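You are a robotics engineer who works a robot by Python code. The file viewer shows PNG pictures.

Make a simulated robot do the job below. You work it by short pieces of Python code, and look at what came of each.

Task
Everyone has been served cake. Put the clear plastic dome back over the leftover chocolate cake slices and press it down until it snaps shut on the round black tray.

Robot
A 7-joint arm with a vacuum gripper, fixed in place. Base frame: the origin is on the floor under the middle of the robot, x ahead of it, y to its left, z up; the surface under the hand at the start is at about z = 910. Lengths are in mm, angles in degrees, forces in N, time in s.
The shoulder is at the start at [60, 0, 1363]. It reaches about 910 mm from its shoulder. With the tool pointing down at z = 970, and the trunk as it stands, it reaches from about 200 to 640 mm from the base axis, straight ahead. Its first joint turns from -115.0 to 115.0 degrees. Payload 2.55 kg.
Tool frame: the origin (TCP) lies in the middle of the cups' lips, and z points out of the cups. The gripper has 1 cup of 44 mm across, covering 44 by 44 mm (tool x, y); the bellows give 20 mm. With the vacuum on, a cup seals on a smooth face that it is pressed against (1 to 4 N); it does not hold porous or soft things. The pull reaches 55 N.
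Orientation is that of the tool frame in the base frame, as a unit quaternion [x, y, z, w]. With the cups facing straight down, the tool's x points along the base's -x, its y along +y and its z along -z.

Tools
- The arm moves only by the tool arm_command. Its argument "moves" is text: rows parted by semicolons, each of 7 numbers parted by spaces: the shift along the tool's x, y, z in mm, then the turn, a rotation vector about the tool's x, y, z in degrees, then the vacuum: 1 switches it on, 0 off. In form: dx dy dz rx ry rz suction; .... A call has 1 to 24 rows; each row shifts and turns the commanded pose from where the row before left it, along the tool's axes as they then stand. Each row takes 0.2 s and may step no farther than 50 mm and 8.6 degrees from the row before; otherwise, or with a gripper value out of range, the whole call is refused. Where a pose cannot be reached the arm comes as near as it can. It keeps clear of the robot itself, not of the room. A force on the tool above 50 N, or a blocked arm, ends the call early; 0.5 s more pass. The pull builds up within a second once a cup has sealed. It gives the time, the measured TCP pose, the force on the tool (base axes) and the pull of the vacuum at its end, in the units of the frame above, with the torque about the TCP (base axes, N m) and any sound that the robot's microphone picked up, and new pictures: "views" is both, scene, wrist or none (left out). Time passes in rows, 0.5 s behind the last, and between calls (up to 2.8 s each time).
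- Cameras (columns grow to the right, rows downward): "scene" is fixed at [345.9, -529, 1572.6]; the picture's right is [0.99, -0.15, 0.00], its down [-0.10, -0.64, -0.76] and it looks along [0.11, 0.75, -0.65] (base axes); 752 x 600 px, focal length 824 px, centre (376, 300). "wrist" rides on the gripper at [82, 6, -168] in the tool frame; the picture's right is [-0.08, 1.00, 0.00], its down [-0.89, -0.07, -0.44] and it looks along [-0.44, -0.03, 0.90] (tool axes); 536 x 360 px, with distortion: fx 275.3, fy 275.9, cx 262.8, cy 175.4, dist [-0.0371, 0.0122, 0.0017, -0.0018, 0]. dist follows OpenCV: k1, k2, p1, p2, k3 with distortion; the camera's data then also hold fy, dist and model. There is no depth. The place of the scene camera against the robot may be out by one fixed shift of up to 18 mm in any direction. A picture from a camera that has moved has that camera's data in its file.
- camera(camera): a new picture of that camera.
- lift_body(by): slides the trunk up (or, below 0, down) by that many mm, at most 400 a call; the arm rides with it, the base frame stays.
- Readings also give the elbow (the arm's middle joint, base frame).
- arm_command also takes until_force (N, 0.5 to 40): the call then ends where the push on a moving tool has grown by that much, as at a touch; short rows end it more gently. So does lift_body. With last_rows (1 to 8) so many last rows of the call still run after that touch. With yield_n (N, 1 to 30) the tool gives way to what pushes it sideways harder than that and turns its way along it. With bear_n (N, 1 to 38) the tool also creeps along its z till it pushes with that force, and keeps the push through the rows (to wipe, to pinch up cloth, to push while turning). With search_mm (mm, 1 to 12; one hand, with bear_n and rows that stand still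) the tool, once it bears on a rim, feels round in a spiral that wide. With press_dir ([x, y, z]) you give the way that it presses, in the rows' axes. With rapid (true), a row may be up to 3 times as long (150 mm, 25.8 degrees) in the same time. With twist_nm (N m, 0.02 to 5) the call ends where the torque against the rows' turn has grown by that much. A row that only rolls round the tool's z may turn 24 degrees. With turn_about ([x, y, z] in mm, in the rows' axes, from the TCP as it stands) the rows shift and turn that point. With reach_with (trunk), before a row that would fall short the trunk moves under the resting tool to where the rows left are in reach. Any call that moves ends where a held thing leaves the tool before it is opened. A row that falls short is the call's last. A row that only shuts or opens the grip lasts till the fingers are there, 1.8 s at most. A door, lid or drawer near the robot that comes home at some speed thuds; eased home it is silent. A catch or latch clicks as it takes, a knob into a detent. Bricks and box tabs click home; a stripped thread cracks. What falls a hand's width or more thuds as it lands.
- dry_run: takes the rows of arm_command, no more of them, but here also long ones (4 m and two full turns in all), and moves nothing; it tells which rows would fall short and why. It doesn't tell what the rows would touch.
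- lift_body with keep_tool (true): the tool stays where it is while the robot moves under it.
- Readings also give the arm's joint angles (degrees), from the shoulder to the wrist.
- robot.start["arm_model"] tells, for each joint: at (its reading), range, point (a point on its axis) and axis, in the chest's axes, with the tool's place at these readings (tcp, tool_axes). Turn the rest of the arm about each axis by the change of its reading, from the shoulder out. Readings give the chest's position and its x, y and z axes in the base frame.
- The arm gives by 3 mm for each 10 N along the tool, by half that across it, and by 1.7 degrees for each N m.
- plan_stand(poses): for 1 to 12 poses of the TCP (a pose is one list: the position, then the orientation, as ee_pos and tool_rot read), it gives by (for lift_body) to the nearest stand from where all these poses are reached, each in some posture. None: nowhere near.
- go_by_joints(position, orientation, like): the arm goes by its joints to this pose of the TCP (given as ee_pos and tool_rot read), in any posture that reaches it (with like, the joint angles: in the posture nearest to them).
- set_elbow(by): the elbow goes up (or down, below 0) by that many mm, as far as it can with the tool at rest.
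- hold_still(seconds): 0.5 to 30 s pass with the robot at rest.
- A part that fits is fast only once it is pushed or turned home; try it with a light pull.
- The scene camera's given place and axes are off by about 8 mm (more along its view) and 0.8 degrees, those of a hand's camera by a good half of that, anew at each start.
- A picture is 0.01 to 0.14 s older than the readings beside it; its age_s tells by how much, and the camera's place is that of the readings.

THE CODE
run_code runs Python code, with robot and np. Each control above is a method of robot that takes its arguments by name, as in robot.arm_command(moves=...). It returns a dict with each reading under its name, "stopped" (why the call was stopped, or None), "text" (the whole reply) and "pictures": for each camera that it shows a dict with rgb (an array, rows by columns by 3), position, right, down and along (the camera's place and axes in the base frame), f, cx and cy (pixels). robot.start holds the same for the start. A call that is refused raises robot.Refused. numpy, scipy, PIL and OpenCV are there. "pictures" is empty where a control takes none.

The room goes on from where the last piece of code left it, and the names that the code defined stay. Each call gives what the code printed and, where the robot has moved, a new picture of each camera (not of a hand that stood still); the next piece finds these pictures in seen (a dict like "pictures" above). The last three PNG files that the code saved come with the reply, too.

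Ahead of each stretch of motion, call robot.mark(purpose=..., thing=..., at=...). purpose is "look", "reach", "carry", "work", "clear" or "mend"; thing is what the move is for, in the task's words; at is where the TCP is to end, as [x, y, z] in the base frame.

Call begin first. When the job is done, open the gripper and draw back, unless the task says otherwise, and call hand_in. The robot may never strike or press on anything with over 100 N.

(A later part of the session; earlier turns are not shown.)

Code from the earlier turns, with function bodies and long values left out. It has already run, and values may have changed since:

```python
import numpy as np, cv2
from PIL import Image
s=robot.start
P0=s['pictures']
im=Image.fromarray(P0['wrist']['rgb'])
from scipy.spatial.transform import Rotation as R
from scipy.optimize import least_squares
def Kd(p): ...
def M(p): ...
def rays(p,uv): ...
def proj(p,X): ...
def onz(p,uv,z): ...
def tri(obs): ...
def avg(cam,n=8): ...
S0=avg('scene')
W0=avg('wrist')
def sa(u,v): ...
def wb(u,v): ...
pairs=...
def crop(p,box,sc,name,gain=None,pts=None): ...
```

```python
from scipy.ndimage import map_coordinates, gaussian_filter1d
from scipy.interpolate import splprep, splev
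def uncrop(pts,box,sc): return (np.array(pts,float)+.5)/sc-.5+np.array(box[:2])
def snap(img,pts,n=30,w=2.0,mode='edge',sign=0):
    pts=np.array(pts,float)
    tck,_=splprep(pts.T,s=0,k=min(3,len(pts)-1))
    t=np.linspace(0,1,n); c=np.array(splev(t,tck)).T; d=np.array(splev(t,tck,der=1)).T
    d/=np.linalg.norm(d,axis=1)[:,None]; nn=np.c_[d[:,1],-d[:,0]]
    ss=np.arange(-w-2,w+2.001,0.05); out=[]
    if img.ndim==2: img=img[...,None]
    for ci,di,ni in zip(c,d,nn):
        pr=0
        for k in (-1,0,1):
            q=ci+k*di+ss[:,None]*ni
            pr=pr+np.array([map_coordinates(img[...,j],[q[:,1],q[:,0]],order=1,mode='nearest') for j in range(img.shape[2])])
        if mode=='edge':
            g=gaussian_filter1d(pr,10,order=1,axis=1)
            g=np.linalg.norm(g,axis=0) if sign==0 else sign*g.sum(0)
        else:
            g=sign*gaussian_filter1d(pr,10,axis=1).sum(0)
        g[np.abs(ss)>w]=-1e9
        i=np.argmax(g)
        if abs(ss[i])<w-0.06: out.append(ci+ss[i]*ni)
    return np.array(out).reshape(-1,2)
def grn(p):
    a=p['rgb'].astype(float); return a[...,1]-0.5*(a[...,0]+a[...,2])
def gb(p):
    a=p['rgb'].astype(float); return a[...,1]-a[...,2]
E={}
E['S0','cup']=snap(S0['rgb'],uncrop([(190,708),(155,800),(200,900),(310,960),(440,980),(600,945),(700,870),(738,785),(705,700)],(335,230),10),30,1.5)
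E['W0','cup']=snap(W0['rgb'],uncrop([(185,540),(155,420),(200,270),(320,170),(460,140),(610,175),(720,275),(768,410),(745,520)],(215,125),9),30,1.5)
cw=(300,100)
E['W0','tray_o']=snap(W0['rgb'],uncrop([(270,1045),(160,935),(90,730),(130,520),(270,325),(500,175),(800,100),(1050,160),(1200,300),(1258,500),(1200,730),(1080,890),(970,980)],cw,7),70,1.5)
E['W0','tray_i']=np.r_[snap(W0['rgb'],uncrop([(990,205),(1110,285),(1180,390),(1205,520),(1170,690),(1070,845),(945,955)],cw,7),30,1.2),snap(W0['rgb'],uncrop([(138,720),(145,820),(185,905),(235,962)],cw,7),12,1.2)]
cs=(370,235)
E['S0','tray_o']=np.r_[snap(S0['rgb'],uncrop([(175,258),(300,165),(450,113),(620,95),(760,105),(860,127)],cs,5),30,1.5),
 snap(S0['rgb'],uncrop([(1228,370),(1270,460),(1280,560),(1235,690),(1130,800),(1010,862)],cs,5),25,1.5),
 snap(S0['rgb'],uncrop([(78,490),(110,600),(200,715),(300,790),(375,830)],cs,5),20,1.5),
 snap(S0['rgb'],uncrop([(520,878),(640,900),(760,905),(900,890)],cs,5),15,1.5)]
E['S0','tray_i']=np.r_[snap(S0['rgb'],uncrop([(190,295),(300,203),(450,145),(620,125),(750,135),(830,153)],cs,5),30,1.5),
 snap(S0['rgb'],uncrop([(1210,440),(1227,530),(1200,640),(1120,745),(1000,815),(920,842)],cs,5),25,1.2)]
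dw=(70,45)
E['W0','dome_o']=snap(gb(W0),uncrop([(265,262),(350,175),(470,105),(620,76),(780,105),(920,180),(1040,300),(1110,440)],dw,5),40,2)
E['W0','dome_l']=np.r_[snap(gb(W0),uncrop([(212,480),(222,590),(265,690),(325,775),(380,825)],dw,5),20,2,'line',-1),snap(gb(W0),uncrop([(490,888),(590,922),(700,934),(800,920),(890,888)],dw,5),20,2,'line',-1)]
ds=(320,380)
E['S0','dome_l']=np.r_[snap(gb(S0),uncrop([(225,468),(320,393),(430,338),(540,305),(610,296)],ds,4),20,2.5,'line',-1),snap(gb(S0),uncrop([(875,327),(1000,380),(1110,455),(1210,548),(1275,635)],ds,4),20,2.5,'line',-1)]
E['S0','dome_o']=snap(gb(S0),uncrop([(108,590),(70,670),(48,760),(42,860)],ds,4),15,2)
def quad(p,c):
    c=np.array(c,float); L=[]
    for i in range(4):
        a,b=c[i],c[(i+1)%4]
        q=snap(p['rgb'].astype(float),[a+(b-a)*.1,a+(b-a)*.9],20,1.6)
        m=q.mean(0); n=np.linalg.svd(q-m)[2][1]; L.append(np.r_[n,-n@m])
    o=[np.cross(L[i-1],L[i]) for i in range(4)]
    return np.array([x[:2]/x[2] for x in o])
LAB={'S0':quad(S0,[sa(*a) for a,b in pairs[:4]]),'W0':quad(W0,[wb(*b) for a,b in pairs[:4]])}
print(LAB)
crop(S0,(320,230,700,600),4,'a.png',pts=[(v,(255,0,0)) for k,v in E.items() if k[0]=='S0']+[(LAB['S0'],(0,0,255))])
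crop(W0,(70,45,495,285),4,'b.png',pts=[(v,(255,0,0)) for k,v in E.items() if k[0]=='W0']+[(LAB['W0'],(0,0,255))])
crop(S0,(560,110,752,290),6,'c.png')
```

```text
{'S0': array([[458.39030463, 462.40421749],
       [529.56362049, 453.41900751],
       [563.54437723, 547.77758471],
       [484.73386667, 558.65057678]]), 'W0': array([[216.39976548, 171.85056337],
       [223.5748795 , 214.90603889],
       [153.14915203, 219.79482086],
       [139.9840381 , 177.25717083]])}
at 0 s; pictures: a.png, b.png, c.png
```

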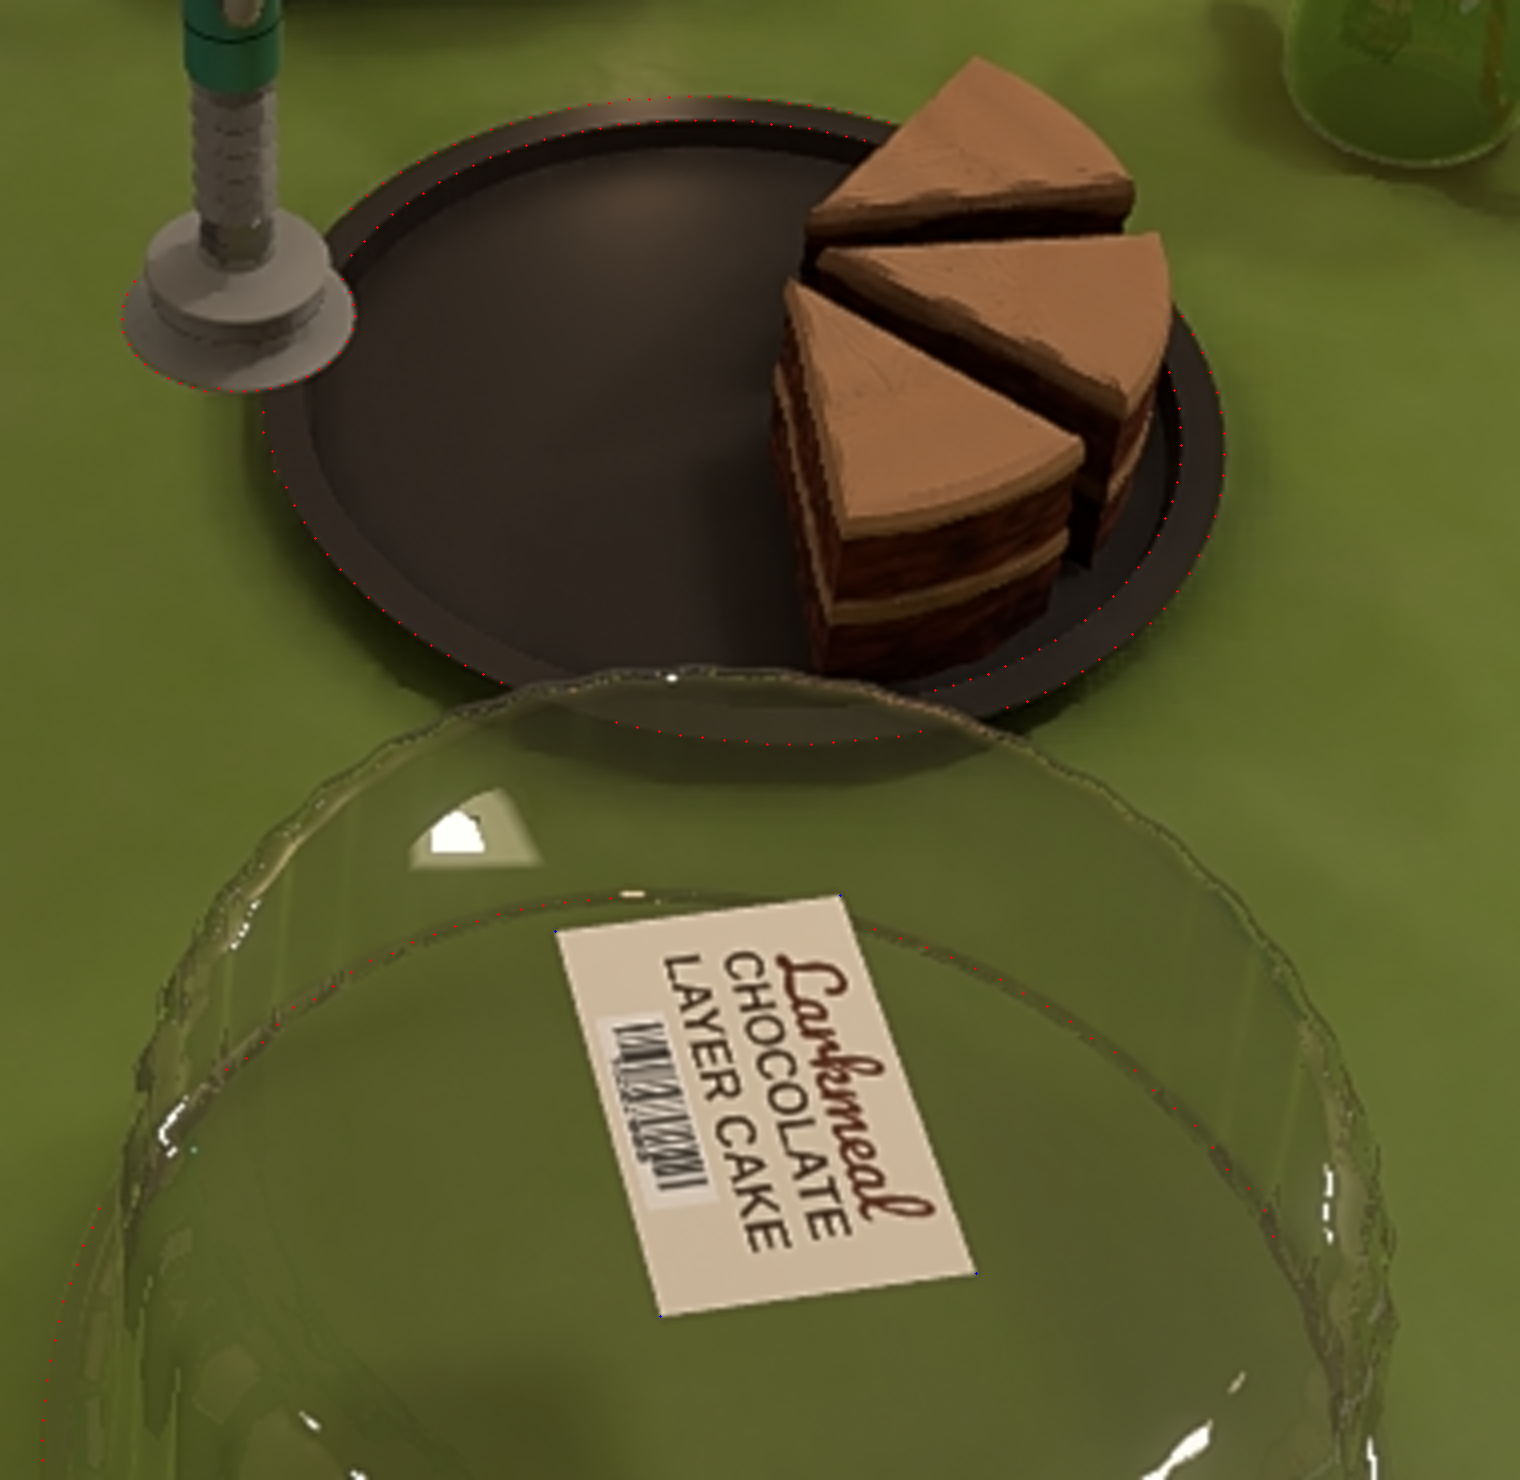

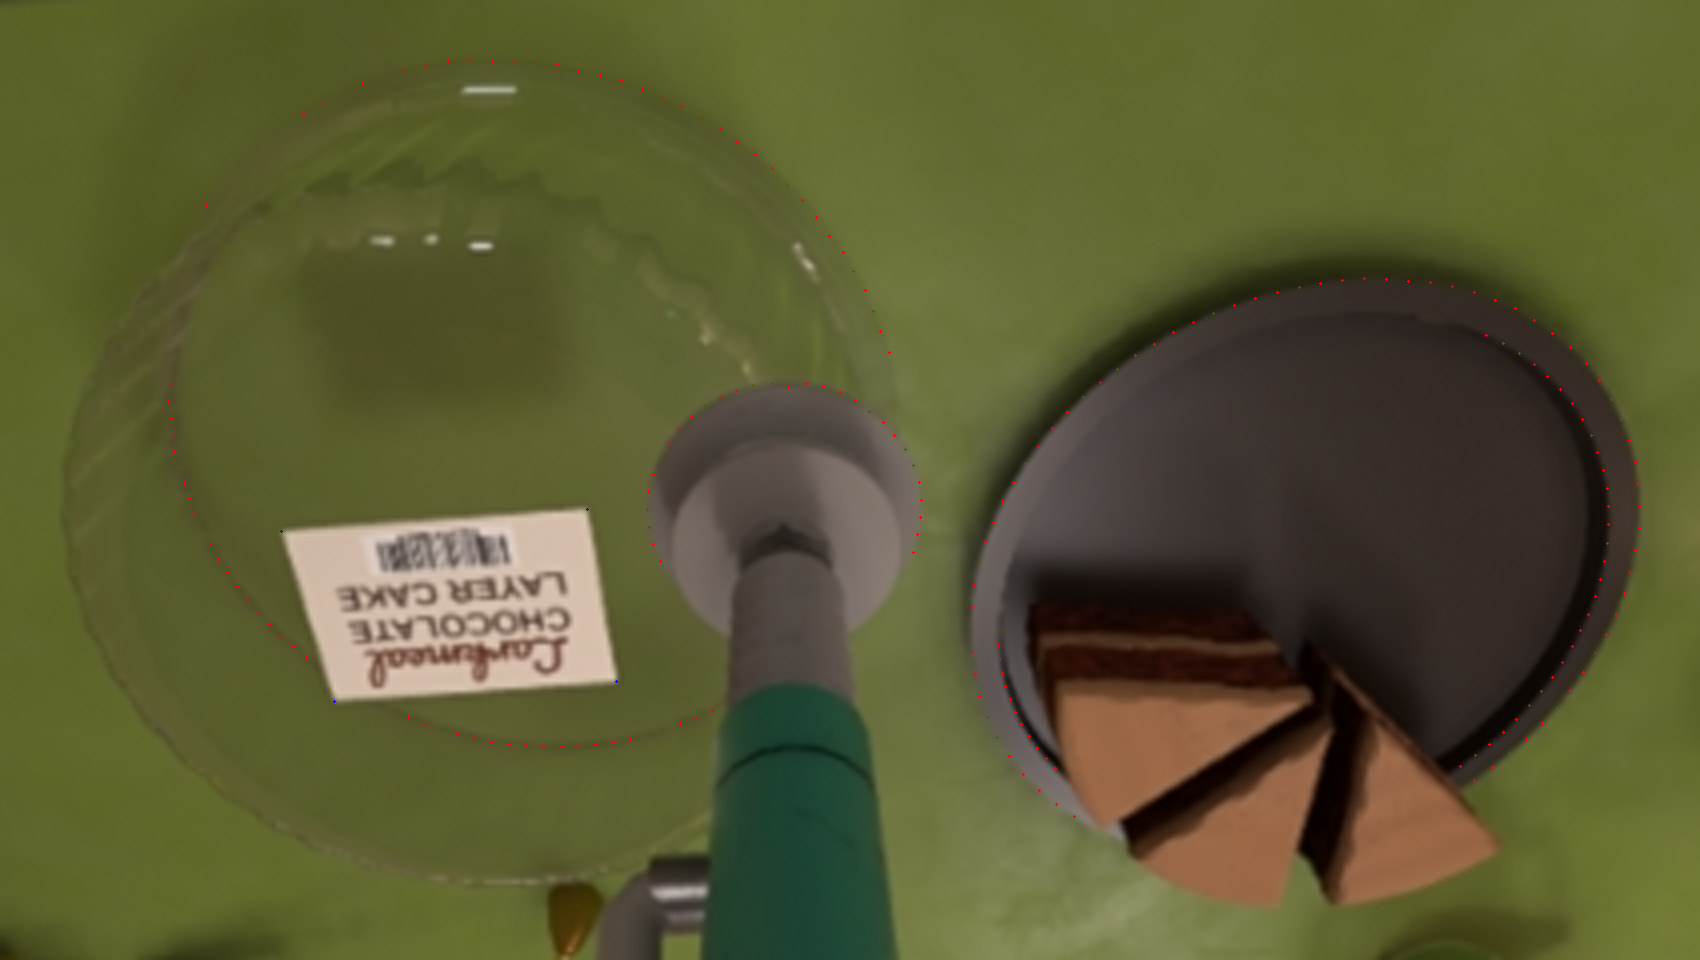

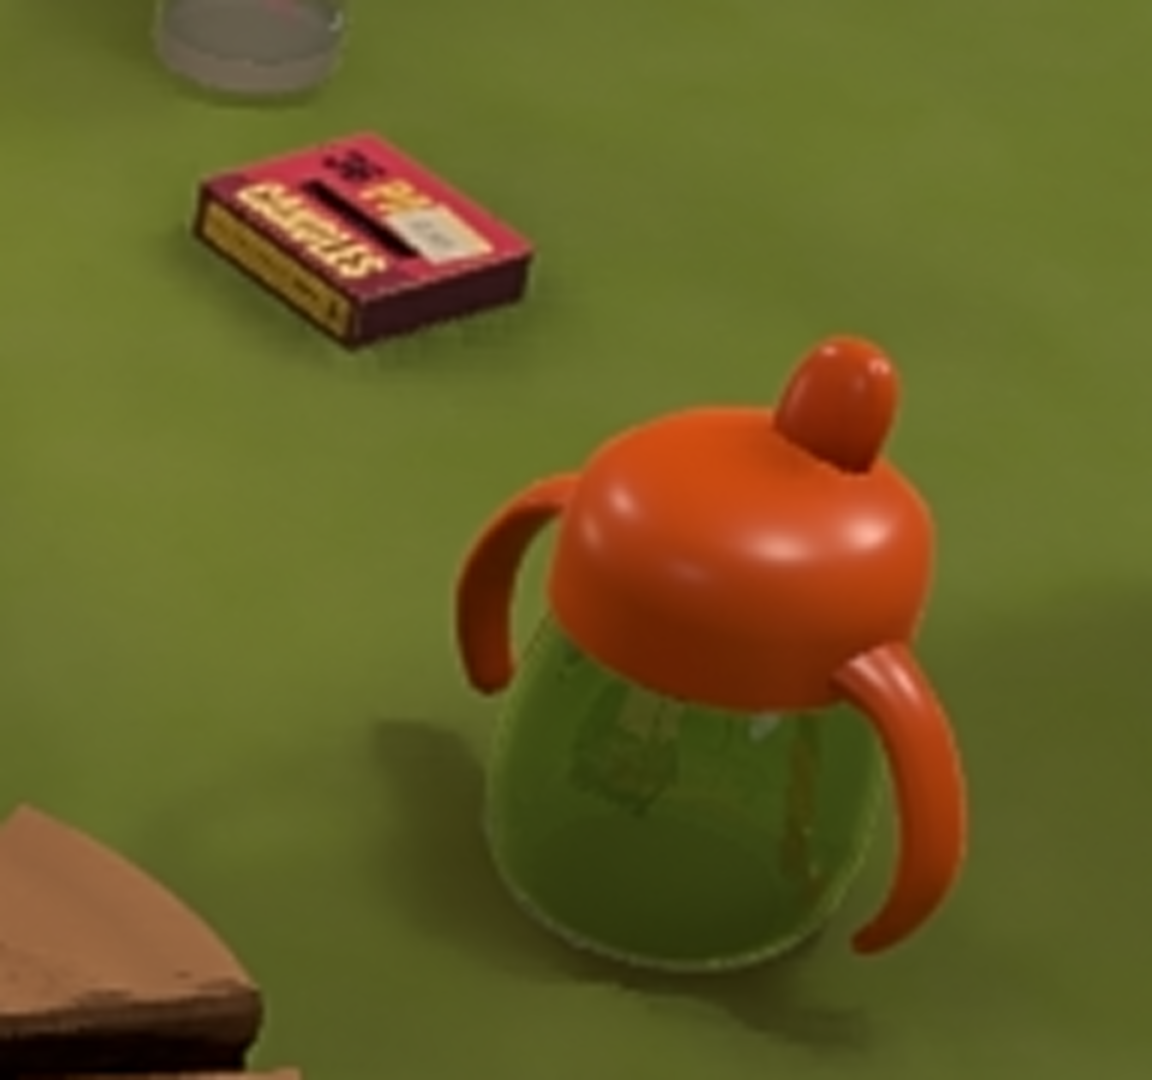

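```python
def lum(p): return p['rgb'].astype(float).mean(2)
def chroma(p):
    a=p['rgb'].astype(float); return 100*a[...,2]/(a[...,1]+5)
E['W0','dome_o']=snap(chroma(W0),uncrop([(265,262),(350,175),(470,105),(620,76),(780,105),(920,180),(1040,300),(1110,440)],dw,5),40,1.5)
V={'S0':dict(p=S0,cam='s',ee=np.array(s['ee_pos']),q=np.array(s['tool_rot']),st='0'),'W0':dict(p=W0,cam='w',ee=np.array(s['ee_pos']),q=np.array(s['tool_rot']),st='0')}
PT={'c1':{'S0':uncrop([(970,44)],cs,5)[0],'W0':uncrop([(1016,1102)],cw,7)[0]},
    'c2':{'S0':uncrop([(1201,265)],cs,5)[0],'W0':uncrop([(630,1203)],cw,7)[0]},
    'c3':{'S0':uncrop([(1103,522)],cs,5)[0],'W0':uncrop([(322,1064)],cw,7)[0]},
    'c4':{'S0':uncrop([(738,320)],cs,5)[0],'W0':uncrop([(688,836)],cw,7)[0]}}
def cam_of(v,x):
    p=dict(v['p']);A=M(p)
    if v['cam']=='s':
        A=R.from_rotvec(np.radians(x['sr'])).as_matrix()@A; pos=p['position']+x['st']
    else:
        pos=p['position']+A@x['wt']; A=A@R.from_rotvec(np.radians(x['wr'])).as_matrix()
        D=R.from_rotvec(np.radians(x['er'+v['st']])).as_matrix()
        pos=v['ee']+x['et'+v['st']]+D@(pos-v['ee']);A=D@A
    p.update(position=pos,right=A[:,0],down=A[:,1],along=A[:,2]); return p
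def circ_res(p,uv,c,r,A=np.eye(3)):
    rr=rays(p,uv)@A; o=(p['position']-c)@A
    X=o+rr*(-o[2]/rr[:,2])[:,None]
    th=np.arctan2(X[:,1],X[:,0])
    f=lambda t: proj(p,c+r*np.c_[np.cos(t),np.sin(t),0*t]@A.T)
    a=f(th);d=f(th+1e-3)-a;d/=np.linalg.norm(d,axis=1)[:,None]
    e=uv-a; return e[:,0]*d[:,1]-e[:,1]*d[:,0]
def labpts(x):
    cx,cy,cz,a,w,h=x['lab'];Rz=R.from_euler('z',a,degrees=True).as_matrix()
    return np.array([cx,cy,cz])+np.array([[-w,h,0],[w,h,0],[w,-h,0],[-w,-h,0]])/2@Rz.T
X0=dict(st=[0,0,0],sr=[0,0,0],wt=[0,0,0],wr=[0,0,0],et0=[0,0,0],er0=[0,0,0],cupr=[22.],tray=[570,130,925,130,118],dome=[490,-150,912,135,915,130],lab=[490,-150,1030,0,60,90],
 c1=[650,230,990],c2=[660,150,990],c3=[620,60,990],c4=[570,150,990])
def resid(x,det=False):
    o={}
    o['pr']=np.r_[x['st']/11,x['sr']/0.6,x['wt']/3,x['wr']/0.35,(x['cupr']-22.3)/0.5,(x['dome'][2]-912)/4,(x['dome'][4]-x['dome'][2]-3)/4]
    o['pe']=np.concatenate([x[k]/(0.5 if k[1]=='t' else 0.08) for k in x if k[:2] in('et','er')])
    C={k:cam_of(v,x) for k,v in V.items()}
    for (vn,f),uv in E.items():
        v=V[vn];p=C[vn]
        if f=='cup': r=circ_res(p,uv,v['ee']+x['et'+v['st']]+[0,0,0.5],x['cupr'][0])/0.6
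        elif f=='tray_o': r=circ_res(p,uv,x['tray'][:3],x['tray'][3])/0.7
        elif f=='tray_i': r=circ_res(p,uv,x['tray'][:3],x['tray'][4])/0.7
        elif f=='dome_o': r=circ_res(p,uv,x['dome'][:3],x['dome'][3])/1.0
        elif f=='dome_l': r=circ_res(p,uv,x['dome'][[0,1,4]],x['dome'][5])/1.2
        o[vn,f]=r
    for vn,uv in LAB.items(): o[vn,'lab']=(proj(C[vn],labpts(x))-uv).ravel()/0.25
    for n,ob in PT.items():
        for vn,uv in ob.items(): o[vn,n]=(proj(C[vn],x[n])[0]-uv)/0.8
    return o if det else np.concatenate(list(o.values()))
def solve(X0,res,show=True):
    ks=list(X0);ix=np.cumsum([0]+[len(X0[k]) for k in ks])
    un=lambda z:{k:z[ix[i]:ix[i+1]] for i,k in enumerate(ks)}
    r=least_squares(lambda z:res(un(z)),np.concatenate([np.array(X0[k],float) for k in ks]),loss='soft_l1',f_scale=1.5,x_scale='jac')
    sd=un(np.sqrt(np.diag(np.linalg.pinv(r.jac.T@r.jac))));x=un(r.x)
    if show:
        for k in ks: print(k,np.round(x[k],2),'+-',np.round(sd[k],2))
        print({k:round(float(np.sqrt(np.mean(v**2))),2) for k,v in res(x,True).items()})
    return x
X=solve(X0,resid)
```

```text
st [-13.15   2.07   3.97] +- [3.   5.27 4.76]
sr [0.25 1.03 0.39] +- [0.08 0.09 0.33]
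wt [-2.01  1.22  5.26] +- [0.59 0.44 2.04]
wr [-0.31  0.17  0.16] +- [0.13 0.18 0.29]
et0 [ 0.02 -0.    0.01] +- [0.5 0.5 0.5]
er0 [ 0.01 -0.01 -0.  ] +- [0.08 0.08 0.08]
cupr [22.74] +- [0.26]
tray [570.82 162.59 922.7  139.36 127.13] +- [2.39 2.64 2.73 1.53 1.4 ]
dome [ 482.61 -151.79  910.52  147.51  918.83  137.77] +- [1.39 1.47 2.73 1.63 3.38 2.  ]
lab [ 4.82520e+02 -1.51420e+02  1.02745e+03 -1.00000e-01  6.09700e+01
  9.13800e+01] +- [1.26 1.38 1.56 0.34 0.69 1.01]
c1 [658.91 233.87 979.82] +- [3.91 4.47 3.37]
c2 [684.68 146.6  978.4 ] +- [3.86 3.5  3.13]
c3 [634.53  69.11 978.07] +- [3.12 2.61 2.98]
c4 [576.87 145.38 977.87] +- [2.76 3.23 3.18]
{'pr': 0.92, 'pe': 0.1, ('S0', 'cup'): 0.36, ('W0', 'cup'): 0.51, ('W0', 'tray_o'): 0.21, ('W0', 'tray_i'): 0.2, ('S0', 'tray_o'): 0.31, ('S0', 'tray_i'): 0.13, ('W0', 'dome_o'): 0.17, ('W0', 'dome_l'): 0.15, ('S0', 'dome_l'): 0.42, ('S0', 'dome_o'): 0.36, ('S0', 'lab'): 0.26, ('W0', 'lab'): 0.58, ('S0', 'c1'): 0.0, ('W0', 'c1'): 0.0, ('S0', 'c2'): 0.07, ('W0', 'c2'): 0.09, ('S0', 'c3'): 0.26, ('W0', 'c3'): 0.38, ('S0', 'c4'): 0.23, ('W0', 'c4'): 0.3}
at 0 s; pictures: none, as the robot has not moved
```

```python
last=s
def rows_for(pts,suc,start=None,q=None):
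    Rm=R.from_quat(last['tool_rot'] if q is None else q).as_matrix()
    p=np.array(last['ee_pos'] if start is None else start,float);out=[]
    for w in pts:
        d=Rm.T@(np.array(w)-p);p=np.array(w,float)
        out.append('%.2f %.2f %.2f 0 0 0 %d'%(*d,suc))
    return '; '.join(out)
def bez(ctrl,n):
    from math import comb
    ctrl=np.array(ctrl,float);k=len(ctrl)-1;t=np.linspace(0,1,400)
    c=sum(comb(k,i)*((1-t)**(k-i)*t**i)[:,None]*ctrl[i] for i in range(k+1))
    return ease(c,n)
def ease(c,n):
    L=np.r_[0,np.cumsum(np.linalg.norm(np.diff(c,axis=0),axis=1))]
    u=(1-np.cos(np.pi*np.arange(1,n+1)/n))/2*L[-1]
    return np.array([np.interp(u,L,c[:,j]) for j in range(3)]).T
p0=np.array(s['ee_pos'])
print(robot.dry_run(moves=rows_for([(482.5,-151.5,1055),(482.5,-151.5,1020),(482.5,-151.5,1135),(571,163,1135),(571,163,1010)],0))['text'])
tgt=np.array([482.5,-151.5,1052])
path=bez([p0,[tgt[0]-10,tgt[1]+12,1125],tgt],7)
robot.mark(purpose='reach',thing='clear plastic dome',at=[482.5,-151.5,1027])
last=robot.arm_command(moves=rows_for(path,0));print(last['text'])
```

```text
every row is in reach
clock: 2.5
ee_pos: [482.2, -152.6, 1052.8]
tool_rot: [-0.001, 1.0, -0.001, -0.001]
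contact_force: [-0.7, -0.1, 0.2]
torque: [-0.01, 0.0, 0.0]
pull: 0.1
joint angles: [19.9, 41.9, 2.7, 101.0, -0.1, 34.4, -19.9]
elbow: [283.1, -81.4, 1568.6]
joints allow a turn about the tool's z of: [190.0, -150.0]
trunk travel left (down, up): [-915.0, 75.0]
chest position: [1.6, 0.9, 1364.3]
chest axes: [[1.0, 0.0, -0.001], [0.0, 1.0, -0.0004], [0.001, 0.0004, 1.0]]
at 3 s; pictures: scene, wrist
```

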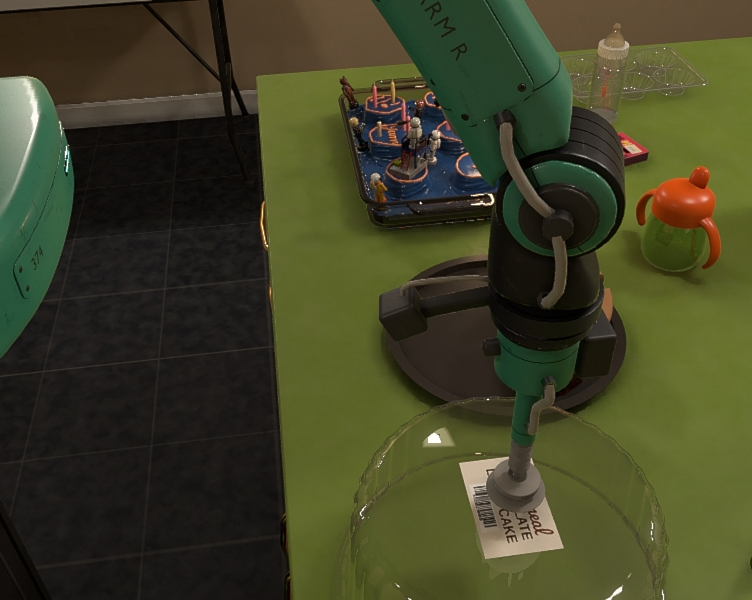

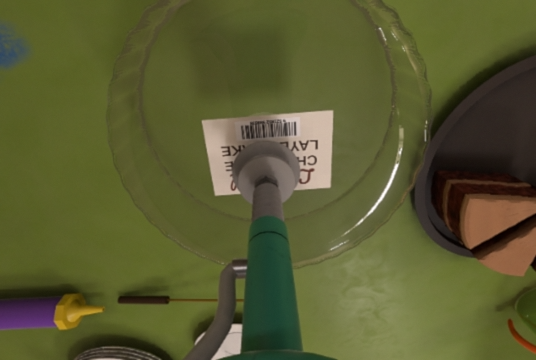

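```python
S1=avg('scene',6);W1=avg('wrist',6)
r=robot.camera(camera='wrist'); print(r['text'], {k:v for k,v in W1.items() if k!='rgb'})
def addview(n,Sp,Wp,rd):
    for k,p,c in(('S',Sp,'s'),('W',Wp,'w')):
        V[k+n]=dict(p=p,cam=c,ee=np.array(rd['ee_pos']),q=np.array(rd['tool_rot']),st=n)
    X['et'+n]=np.zeros(3);X['er'+n]=np.zeros(3)
addview('1',S1,W1,last)
def circ(c,r,a0=0,a1=360,n=120):
    t=np.radians(np.linspace(a0,a1,n));return np.array(c)+r*np.c_[np.cos(t),np.sin(t),0*t]
def overlay(vn):
    p=cam_of(V[vn],X)
    return [(proj(p,circ(X['tray'][:3],X['tray'][3])),(255,0,0)),(proj(p,circ(X['tray'][:3],X['tray'][4])),(255,0,0)),(proj(p,labpts(X)),(0,0,255)),(proj(p,circ(X['dome'][[0,1,4]],X['dome'][5])),(0,255,255)),(proj(p,circ(V[vn]['ee'],X['cupr'][0],n=40)),(255,255,0)),(proj(p,[X[k] for k in PT]),(0,0,255))]
crop(W1,(0,0,536,360),3,'a.png',pts=overlay('W1'))
crop(S1,(440,420,600,580),7,'b.png',pts=overlay('S1'))
```

```text
taken {'position': array([ 400.8, -146.3, 1221.8]), 'right': array([ 0.0787,  0.9969, -0.0021]), 'down': array([ 0.8928, -0.0695,  0.4452]), 'along': array([ 0.4437, -0.0369, -0.8954]), 'f': 275.3, 'cx': 262.8, 'cy': 175.4, 'fy': 275.9, 'dist': array([-0.0371,  0.0122,  0.0017, -0.0018,  0.    ]), 'model': 'radial', 'age_s': 0.087}
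at 3 s; pictures: a.png, b.png
```

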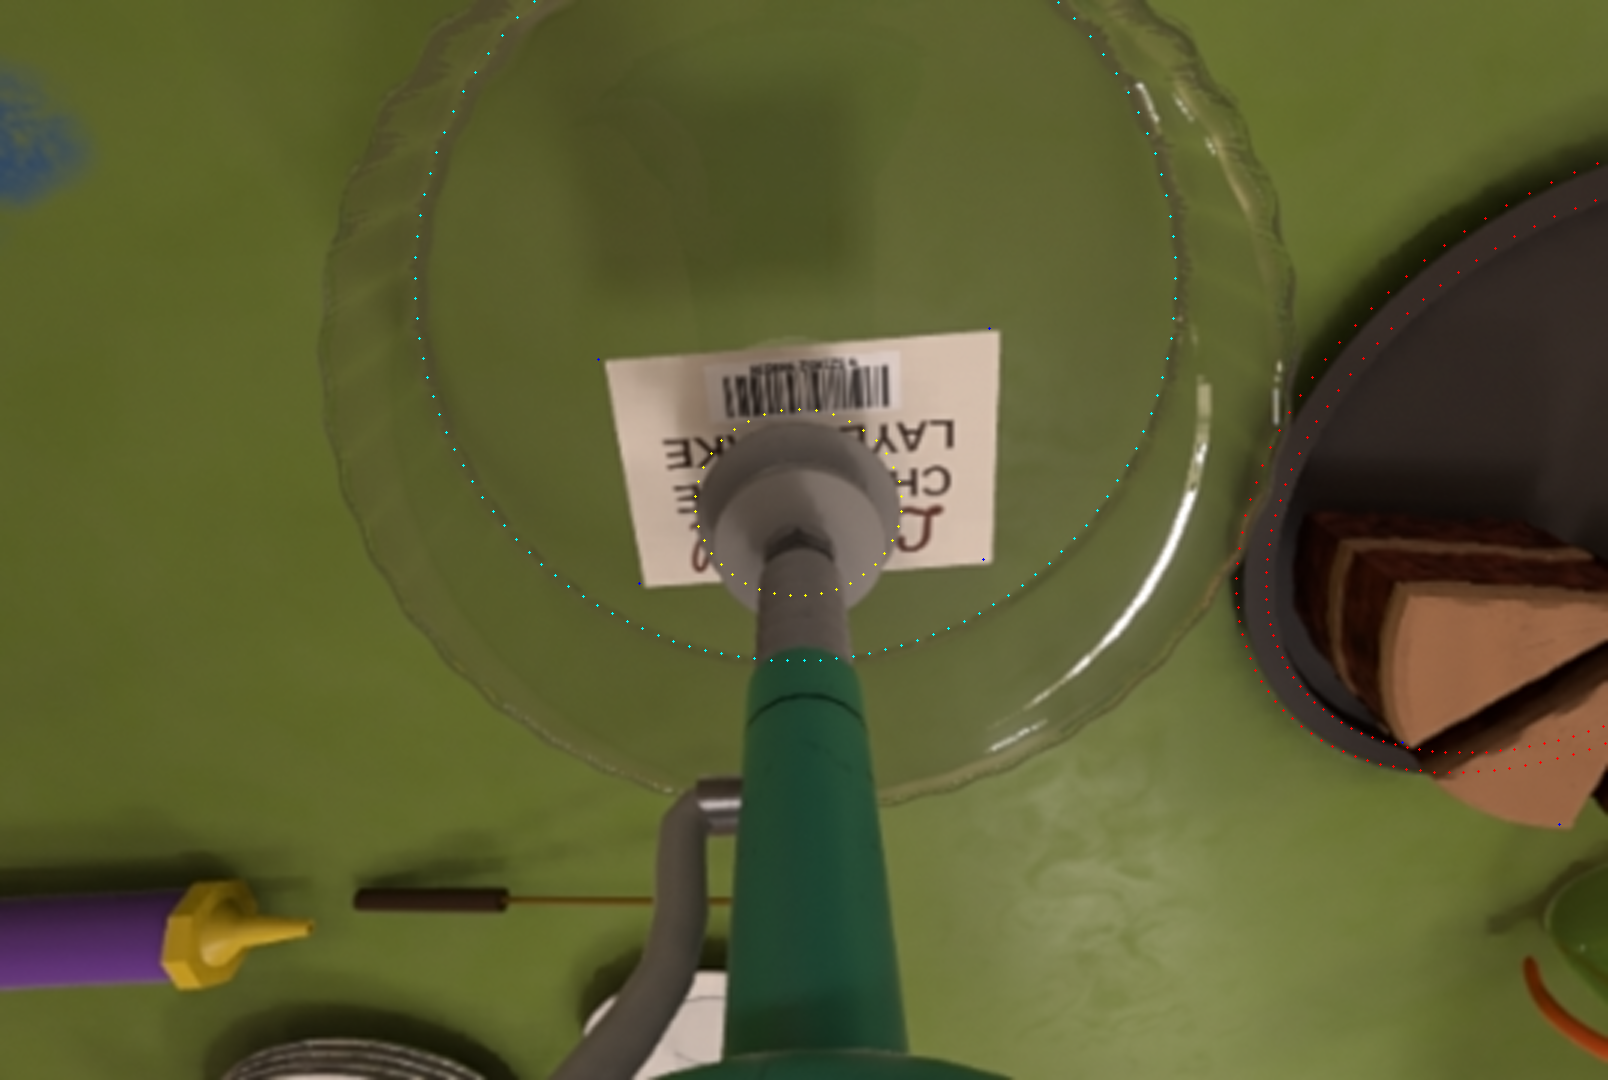

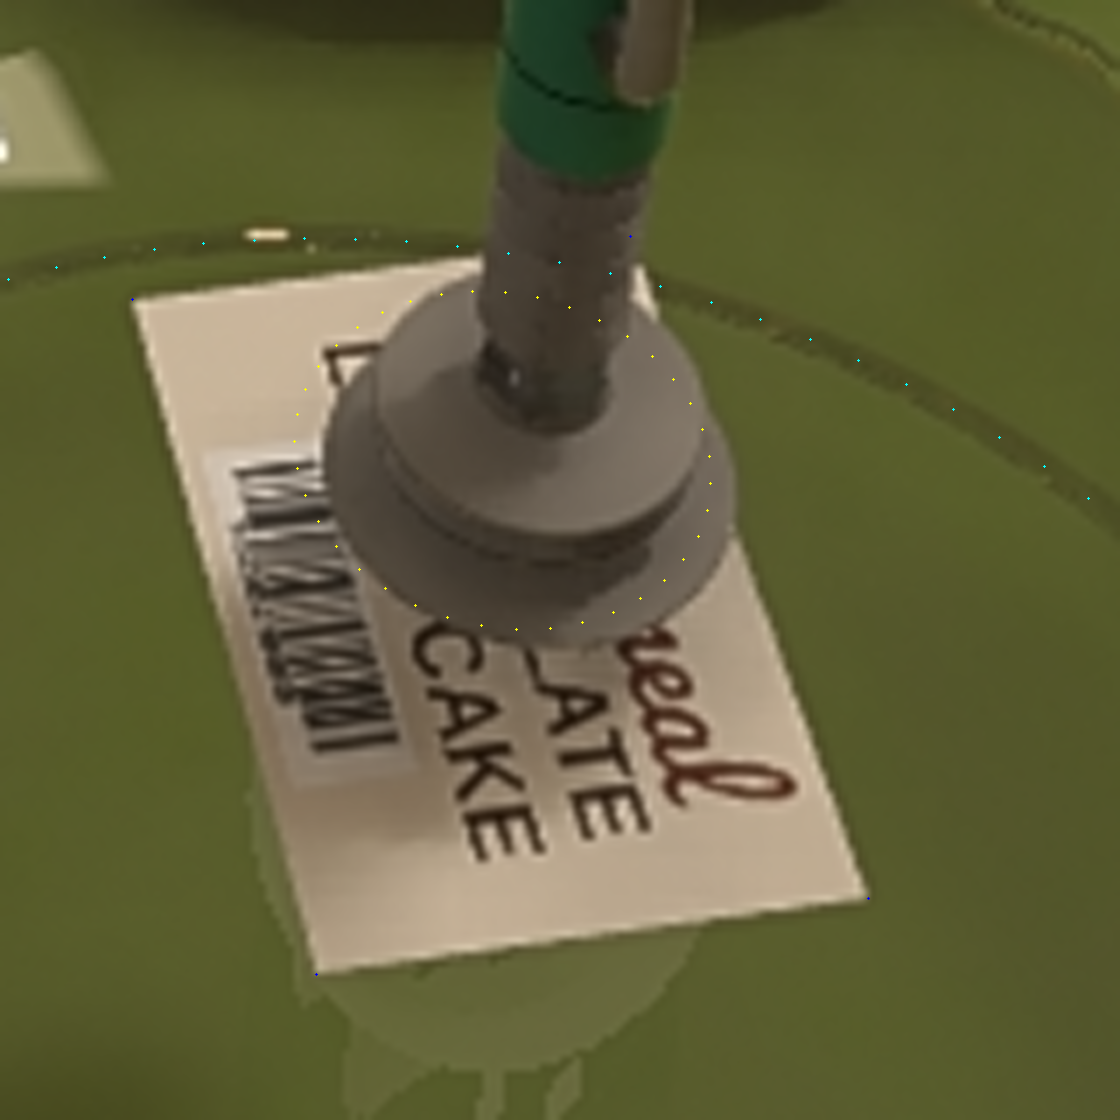

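```python
def quad2(p,c,segs):
    c=np.array(c,float); L=[]
    for i in range(4):
        a,b=c[i],c[(i+1)%4]
        q=np.concatenate([snap(p['rgb'].astype(float),[a+(b-a)*u,a+(b-a)*v],12,1.8) for u,v in segs[i]])
        m=q.mean(0); n=np.linalg.svd(q-m)[2][1]; L.append(np.r_[n,-n@m])
    o=[np.cross(L[i-1],L[i]) for i in range(4)]
    return np.array([x[:2]/x[2] for x in o])
z0=(0,0)
LAB['W1']=quad2(W1,uncrop([(1000,330),(992,563),(645,588),(605,361)],z0,3),[[(.1,.9)],[(.04,.25),(.83,.96)],[(.1,.9)],[(.05,.3),(.7,.95)]])
E['W1','cup']=snap(W1['rgb'],E['W0','cup'][::3],30,1.5)
E['S1','cup']=snap(S1['rgb'],uncrop([(345,395),(323,460),(350,545),(430,615),(550,647),(660,620),(725,545),(735,480),(720,430)],(440,420),7),30,1.5)
E['W1','tray_o']=np.r_[snap(W1['rgb'],uncrop([(1595,170),(1500,215),(1400,295),(1320,390)],z0,3),20,2),snap(W1['rgb'],uncrop([(1250,630),(1280,695),(1340,748),(1410,770)],z0,3),15,2)]
E['W1','dome_l']=np.r_[snap(gb(W1),uncrop([(480,75),(435,180),(420,290),(445,420),(510,525),(610,608),(730,655)],z0,3),30,2.5,'line',-1),snap(gb(W1),uncrop([(880,654),(980,618),(1080,540),(1150,440),(1182,310),(1172,190)],z0,3),30,2.5,'line',-1)]
PT['c2']['W1']=uncrop([(1571,829)],z0,3)[0];PT['c3']['W1']=uncrop([(1411,749)],z0,3)[0]
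X['m']=(V['W1']['ee']-W1['position'])@M(W1)
def tcp(st,x):
    w=V['W'+st]['p']; return w['position']+M(w)@x['m']+x['et'+st]
def resid(x,det=False):
    o={}
    o['pr']=np.r_[x['st']/11,x['sr']/0.6,x['wt']/3,x['wr']/0.35,(x['cupr']-22.3)/0.5,(x['dome'][2]-912)/4,(x['dome'][4]-x['dome'][2]-3)/4]
    o['pe']=np.concatenate([x[k]/(0.4 if k[1]=='t' else 0.06) for k in x if k[:2] in('et','er')])
    o['ee']=np.concatenate([(tcp(v['st'],x)-v['ee'])/0.9 for v in V.values() if v['cam']=='w'])
    C={k:cam_of(v,x) for k,v in V.items()}
    for (vn,f),uv in E.items():
        v=V[vn];p=C[vn]
        if f=='cup': r=circ_res(p,uv,tcp(v['st'],x)+[0,0,0.5],x['cupr'][0])/0.6
        elif f=='tray_o': r=circ_res(p,uv,x['tray'][:3],x['tray'][3])/0.7
        elif f=='tray_i': r=circ_res(p,uv,x['tray'][:3],x['tray'][4])/0.7
        elif f=='dome_o': r=circ_res(p,uv,x['dome'][:3],x['dome'][3])/1.0
        elif f=='dome_l': r=circ_res(p,uv,x['dome'][[0,1,4]],x['dome'][5])/1.5
        o[vn,f]=r
    for vn,uv in LAB.items(): o[vn,'lab']=(proj(C[vn],labpts(x))-uv).ravel()/0.25
    for n,ob in PT.items():
        for vn,uv in ob.items(): o[vn,n]=(proj(C[vn],x[n])[0]-uv)/0.8
    return o if det else np.concatenate(list(o.values()))
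X=solve(X,resid);print(tcp('0',X),tcp('1',X))
```

```text
st [-11.68   8.79  -1.75] +- [1.93 1.76 1.81]
sr [0.24 0.98 0.62] +- [0.07 0.08 0.21]
wt [-2.2   0.08  7.25] +- [0.78 0.91 1.07]
wr [-0.3   0.27 -0.04] +- [0.11 0.12 0.19]
et0 [ 0.41 -0.03  0.27] +- [0.46 0.36 0.39]
er0 [ 0.02 -0.05 -0.  ] +- [0.05 0.06 0.05]
cupr [22.43] +- [0.1]
tray [566.7  160.46 926.44 137.39 125.31] +- [1.37 1.4  1.13 0.51 0.47]
dome [ 481.17 -149.75  913.89  145.56  924.82  134.16] +- [0.99 0.78 1.59 0.63 1.82 1.  ]
lab [ 4.8085e+02 -1.4941e+02  1.0296e+03  1.5000e-01  6.0130e+01  9.0110e+01] +- [0.86 0.68 0.75 0.22 0.25 0.36]
c1 [653.17 231.03 982.85] +- [2.48 3.22 2.74]
c2 [678.57 145.06 982.05] +- [2.17 2.42 2.03]
c3 [629.67  67.94 982.07] +- [1.8  1.94 2.02]
c4 [572.68 143.52 980.83] +- [1.9  2.47 2.54]
et1 [-0.36 -0.01 -0.36] +- [0.44 0.36 0.41]
er1 [-0.01  0.04  0.01] +- [0.05 0.06 0.05]
m [  0.53  -0.92 187.91] +- [0.69 0.84 0.76]
{'pr': 1.08, 'pe': 0.61, 'ee': 0.6, ('S0', 'cup'): 0.37, ('W0', 'cup'): 0.55, ('W0', 'tray_o'): 0.2, ('W0', 'tray_i'): 0.2, ('S0', 'tray_o'): 0.31, ('S0', 'tray_i'): 0.14, ('W0', 'dome_o'): 0.18, ('W0', 'dome_l'): 0.16, ('S0', 'dome_l'): 0.34, ('S0', 'dome_o'): 0.35, ('W1', 'cup'): 0.68, ('S1', 'cup'): 0.57, ('W1', 'tray_o'): 0.26, ('W1', 'dome_l'): 0.26, ('S0', 'lab'): 0.3, ('W0', 'lab'): 0.58, ('W1', 'lab'): 0.31, ('S0', 'c1'): 0.02, ('W0', 'c1'): 0.02, ('S0', 'c2'): 0.3, ('W0', 'c2'): 0.27, ('W1', 'c2'): 0.35, ('S0', 'c3'): 0.03, ('W0', 'c3'): 0.7, ('W1', 'c3'): 0.49, ('S0', 'c4'): 0.24, ('W0', 'c4'): 0.31}
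[ 395.3248951   -44.50730605 1152.97198181] [ 483.03009813 -152.65323926 1052.76444109]
at 3 s; pictures: none, as the robot has not moved
```

```python
cur=tcp('1',X)
g=np.array([481.0,-149.5])
path=[(*(cur[:2]+(g-cur[:2])*.5),1048.3),(*g,1043.7),(*g,1039),(*g,1035)]+[(*g,z) for z in np.arange(1032.5,1014,-2)]
robot.mark(purpose='reach',thing='clear plastic dome',at=[481,-149.5,1027])
last=robot.arm_command(moves=rows_for(path,1,start=cur),until_force=3);print(last['text'])
```

```text
clock: 4.9
ee_pos: [477.4, -147.1, 1028.9]
tool_rot: [0.0, 1.0, -0.001, 0.0]
contact_force: [0.2, 0.1, 1.3]
torque: [0.06, 0.01, -0.03]
pull: 55.2
joint angles: [19.6, 44.4, 4.0, 100.2, 0.0, 31.5, -19.6]
elbow: [295.7, -81.6, 1553.7]
joints allow a turn about the tool's z of: [190.0, -150.0]
trunk travel left (down, up): [-915.0, 75.0]
chest position: [-3.4, 1.4, 1363.7]
chest axes: [[1.0, 0.0, 0.0023], [0.0, 1.0, -0.0016], [-0.0023, 0.0016, 1.0]]
stopped in row 9: the force on the tool changed by as much as was asked; the commanded pose now lies on the row's line, as far along as the tool got
at 5 s; pictures: scene, wrist
```

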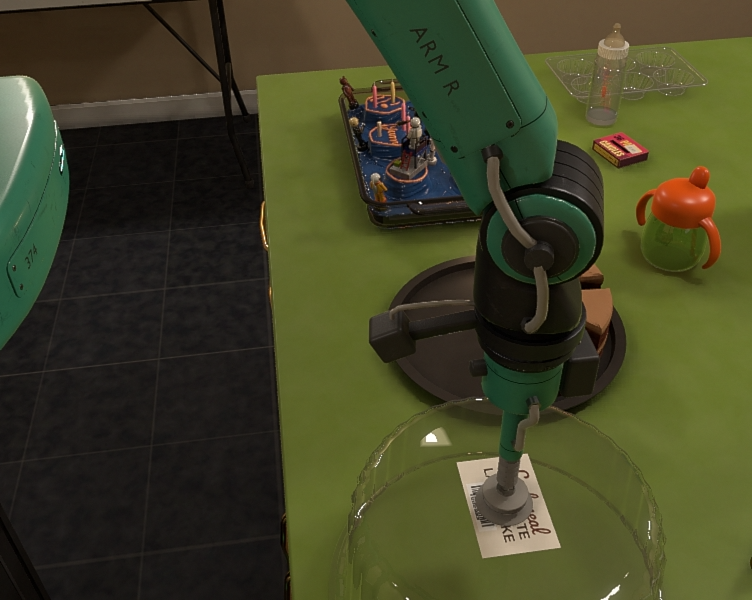

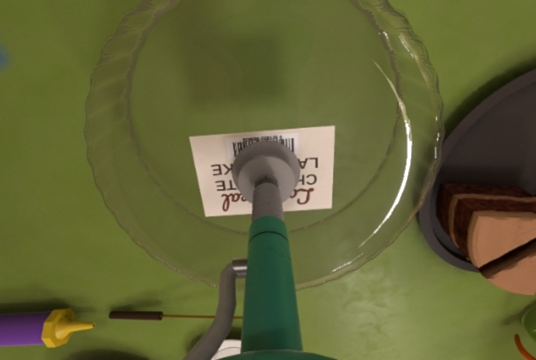

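```python
S2=avg('scene',5);W2=avg('wrist',5)
print({k:v for k,v in W2.items() if k!='rgb'}, seen['wrist']['position'])
addview('2',S2,W2,last)
print('tcp',tcp('2',X))
segs=[[(.1,.9)],[(.04,.2),(.8,.96)],[(.1,.9)],[(.04,.25),(.78,.96)]]
L2=quad2(W2,[(335,125),(332,208),(205,216.5),(189,136.5)],segs);print(L2)
def labfit(vn,uv):
    p=cam_of(V[vn],X)
    f=lambda z:(proj(p,labpts({'lab':np.r_[z,X['lab'][4:]]}))-uv).ravel()
    r=least_squares(f,np.r_[V[vn]['ee'],0]);return r.x,np.round(r.fun,2)
l,e=labfit('W2',L2);print(l,e,l[:3]-tcp('2',X))
crop(W2,(0,0,536,360),3,'a.png',pts=overlay('W2')+[(L2,(255,0,255))])
p=cam_of(V['S2'],X)
crop(S2,(440,420,600,580),7,'b.png',pts=overlay('S2')+[(proj(p,circ(tcp('2',X),22.4,n=50)),(255,0,255))])
```

```text
{'position': array([ 394.3, -141. , 1198.9]), 'right': array([ 7.75e-02,  9.97e-01, -1.00e-04]), 'down': array([ 0.892 , -0.0692,  0.4466]), 'along': array([ 0.4453, -0.0347, -0.8947]), 'f': 275.3, 'cx': 262.8, 'cy': 175.4, 'fy': 275.9, 'dist': array([-0.0371,  0.0122,  0.0017, -0.0018,  0.    ]), 'model': 'radial', 'age_s': 0.1} [ 394.3 -141.  1198.9]
tcp [ 477.19175992 -146.93018229 1030.36116027]
[[334.74869175 124.97686265]
 [331.19054825 207.86322862]
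 [204.99034943 216.29478057]
 [188.51851559 136.22015255]]
[ 4.78850217e+02 -1.47668834e+02  1.02973979e+03  1.32011878e-01] [-0.09  0.14  0.13 -0.04  0.05  0.01 -0.07 -0.11] [ 1.65845742 -0.73865206 -0.62136898]
at 5 s; pictures: a.png, b.png
```

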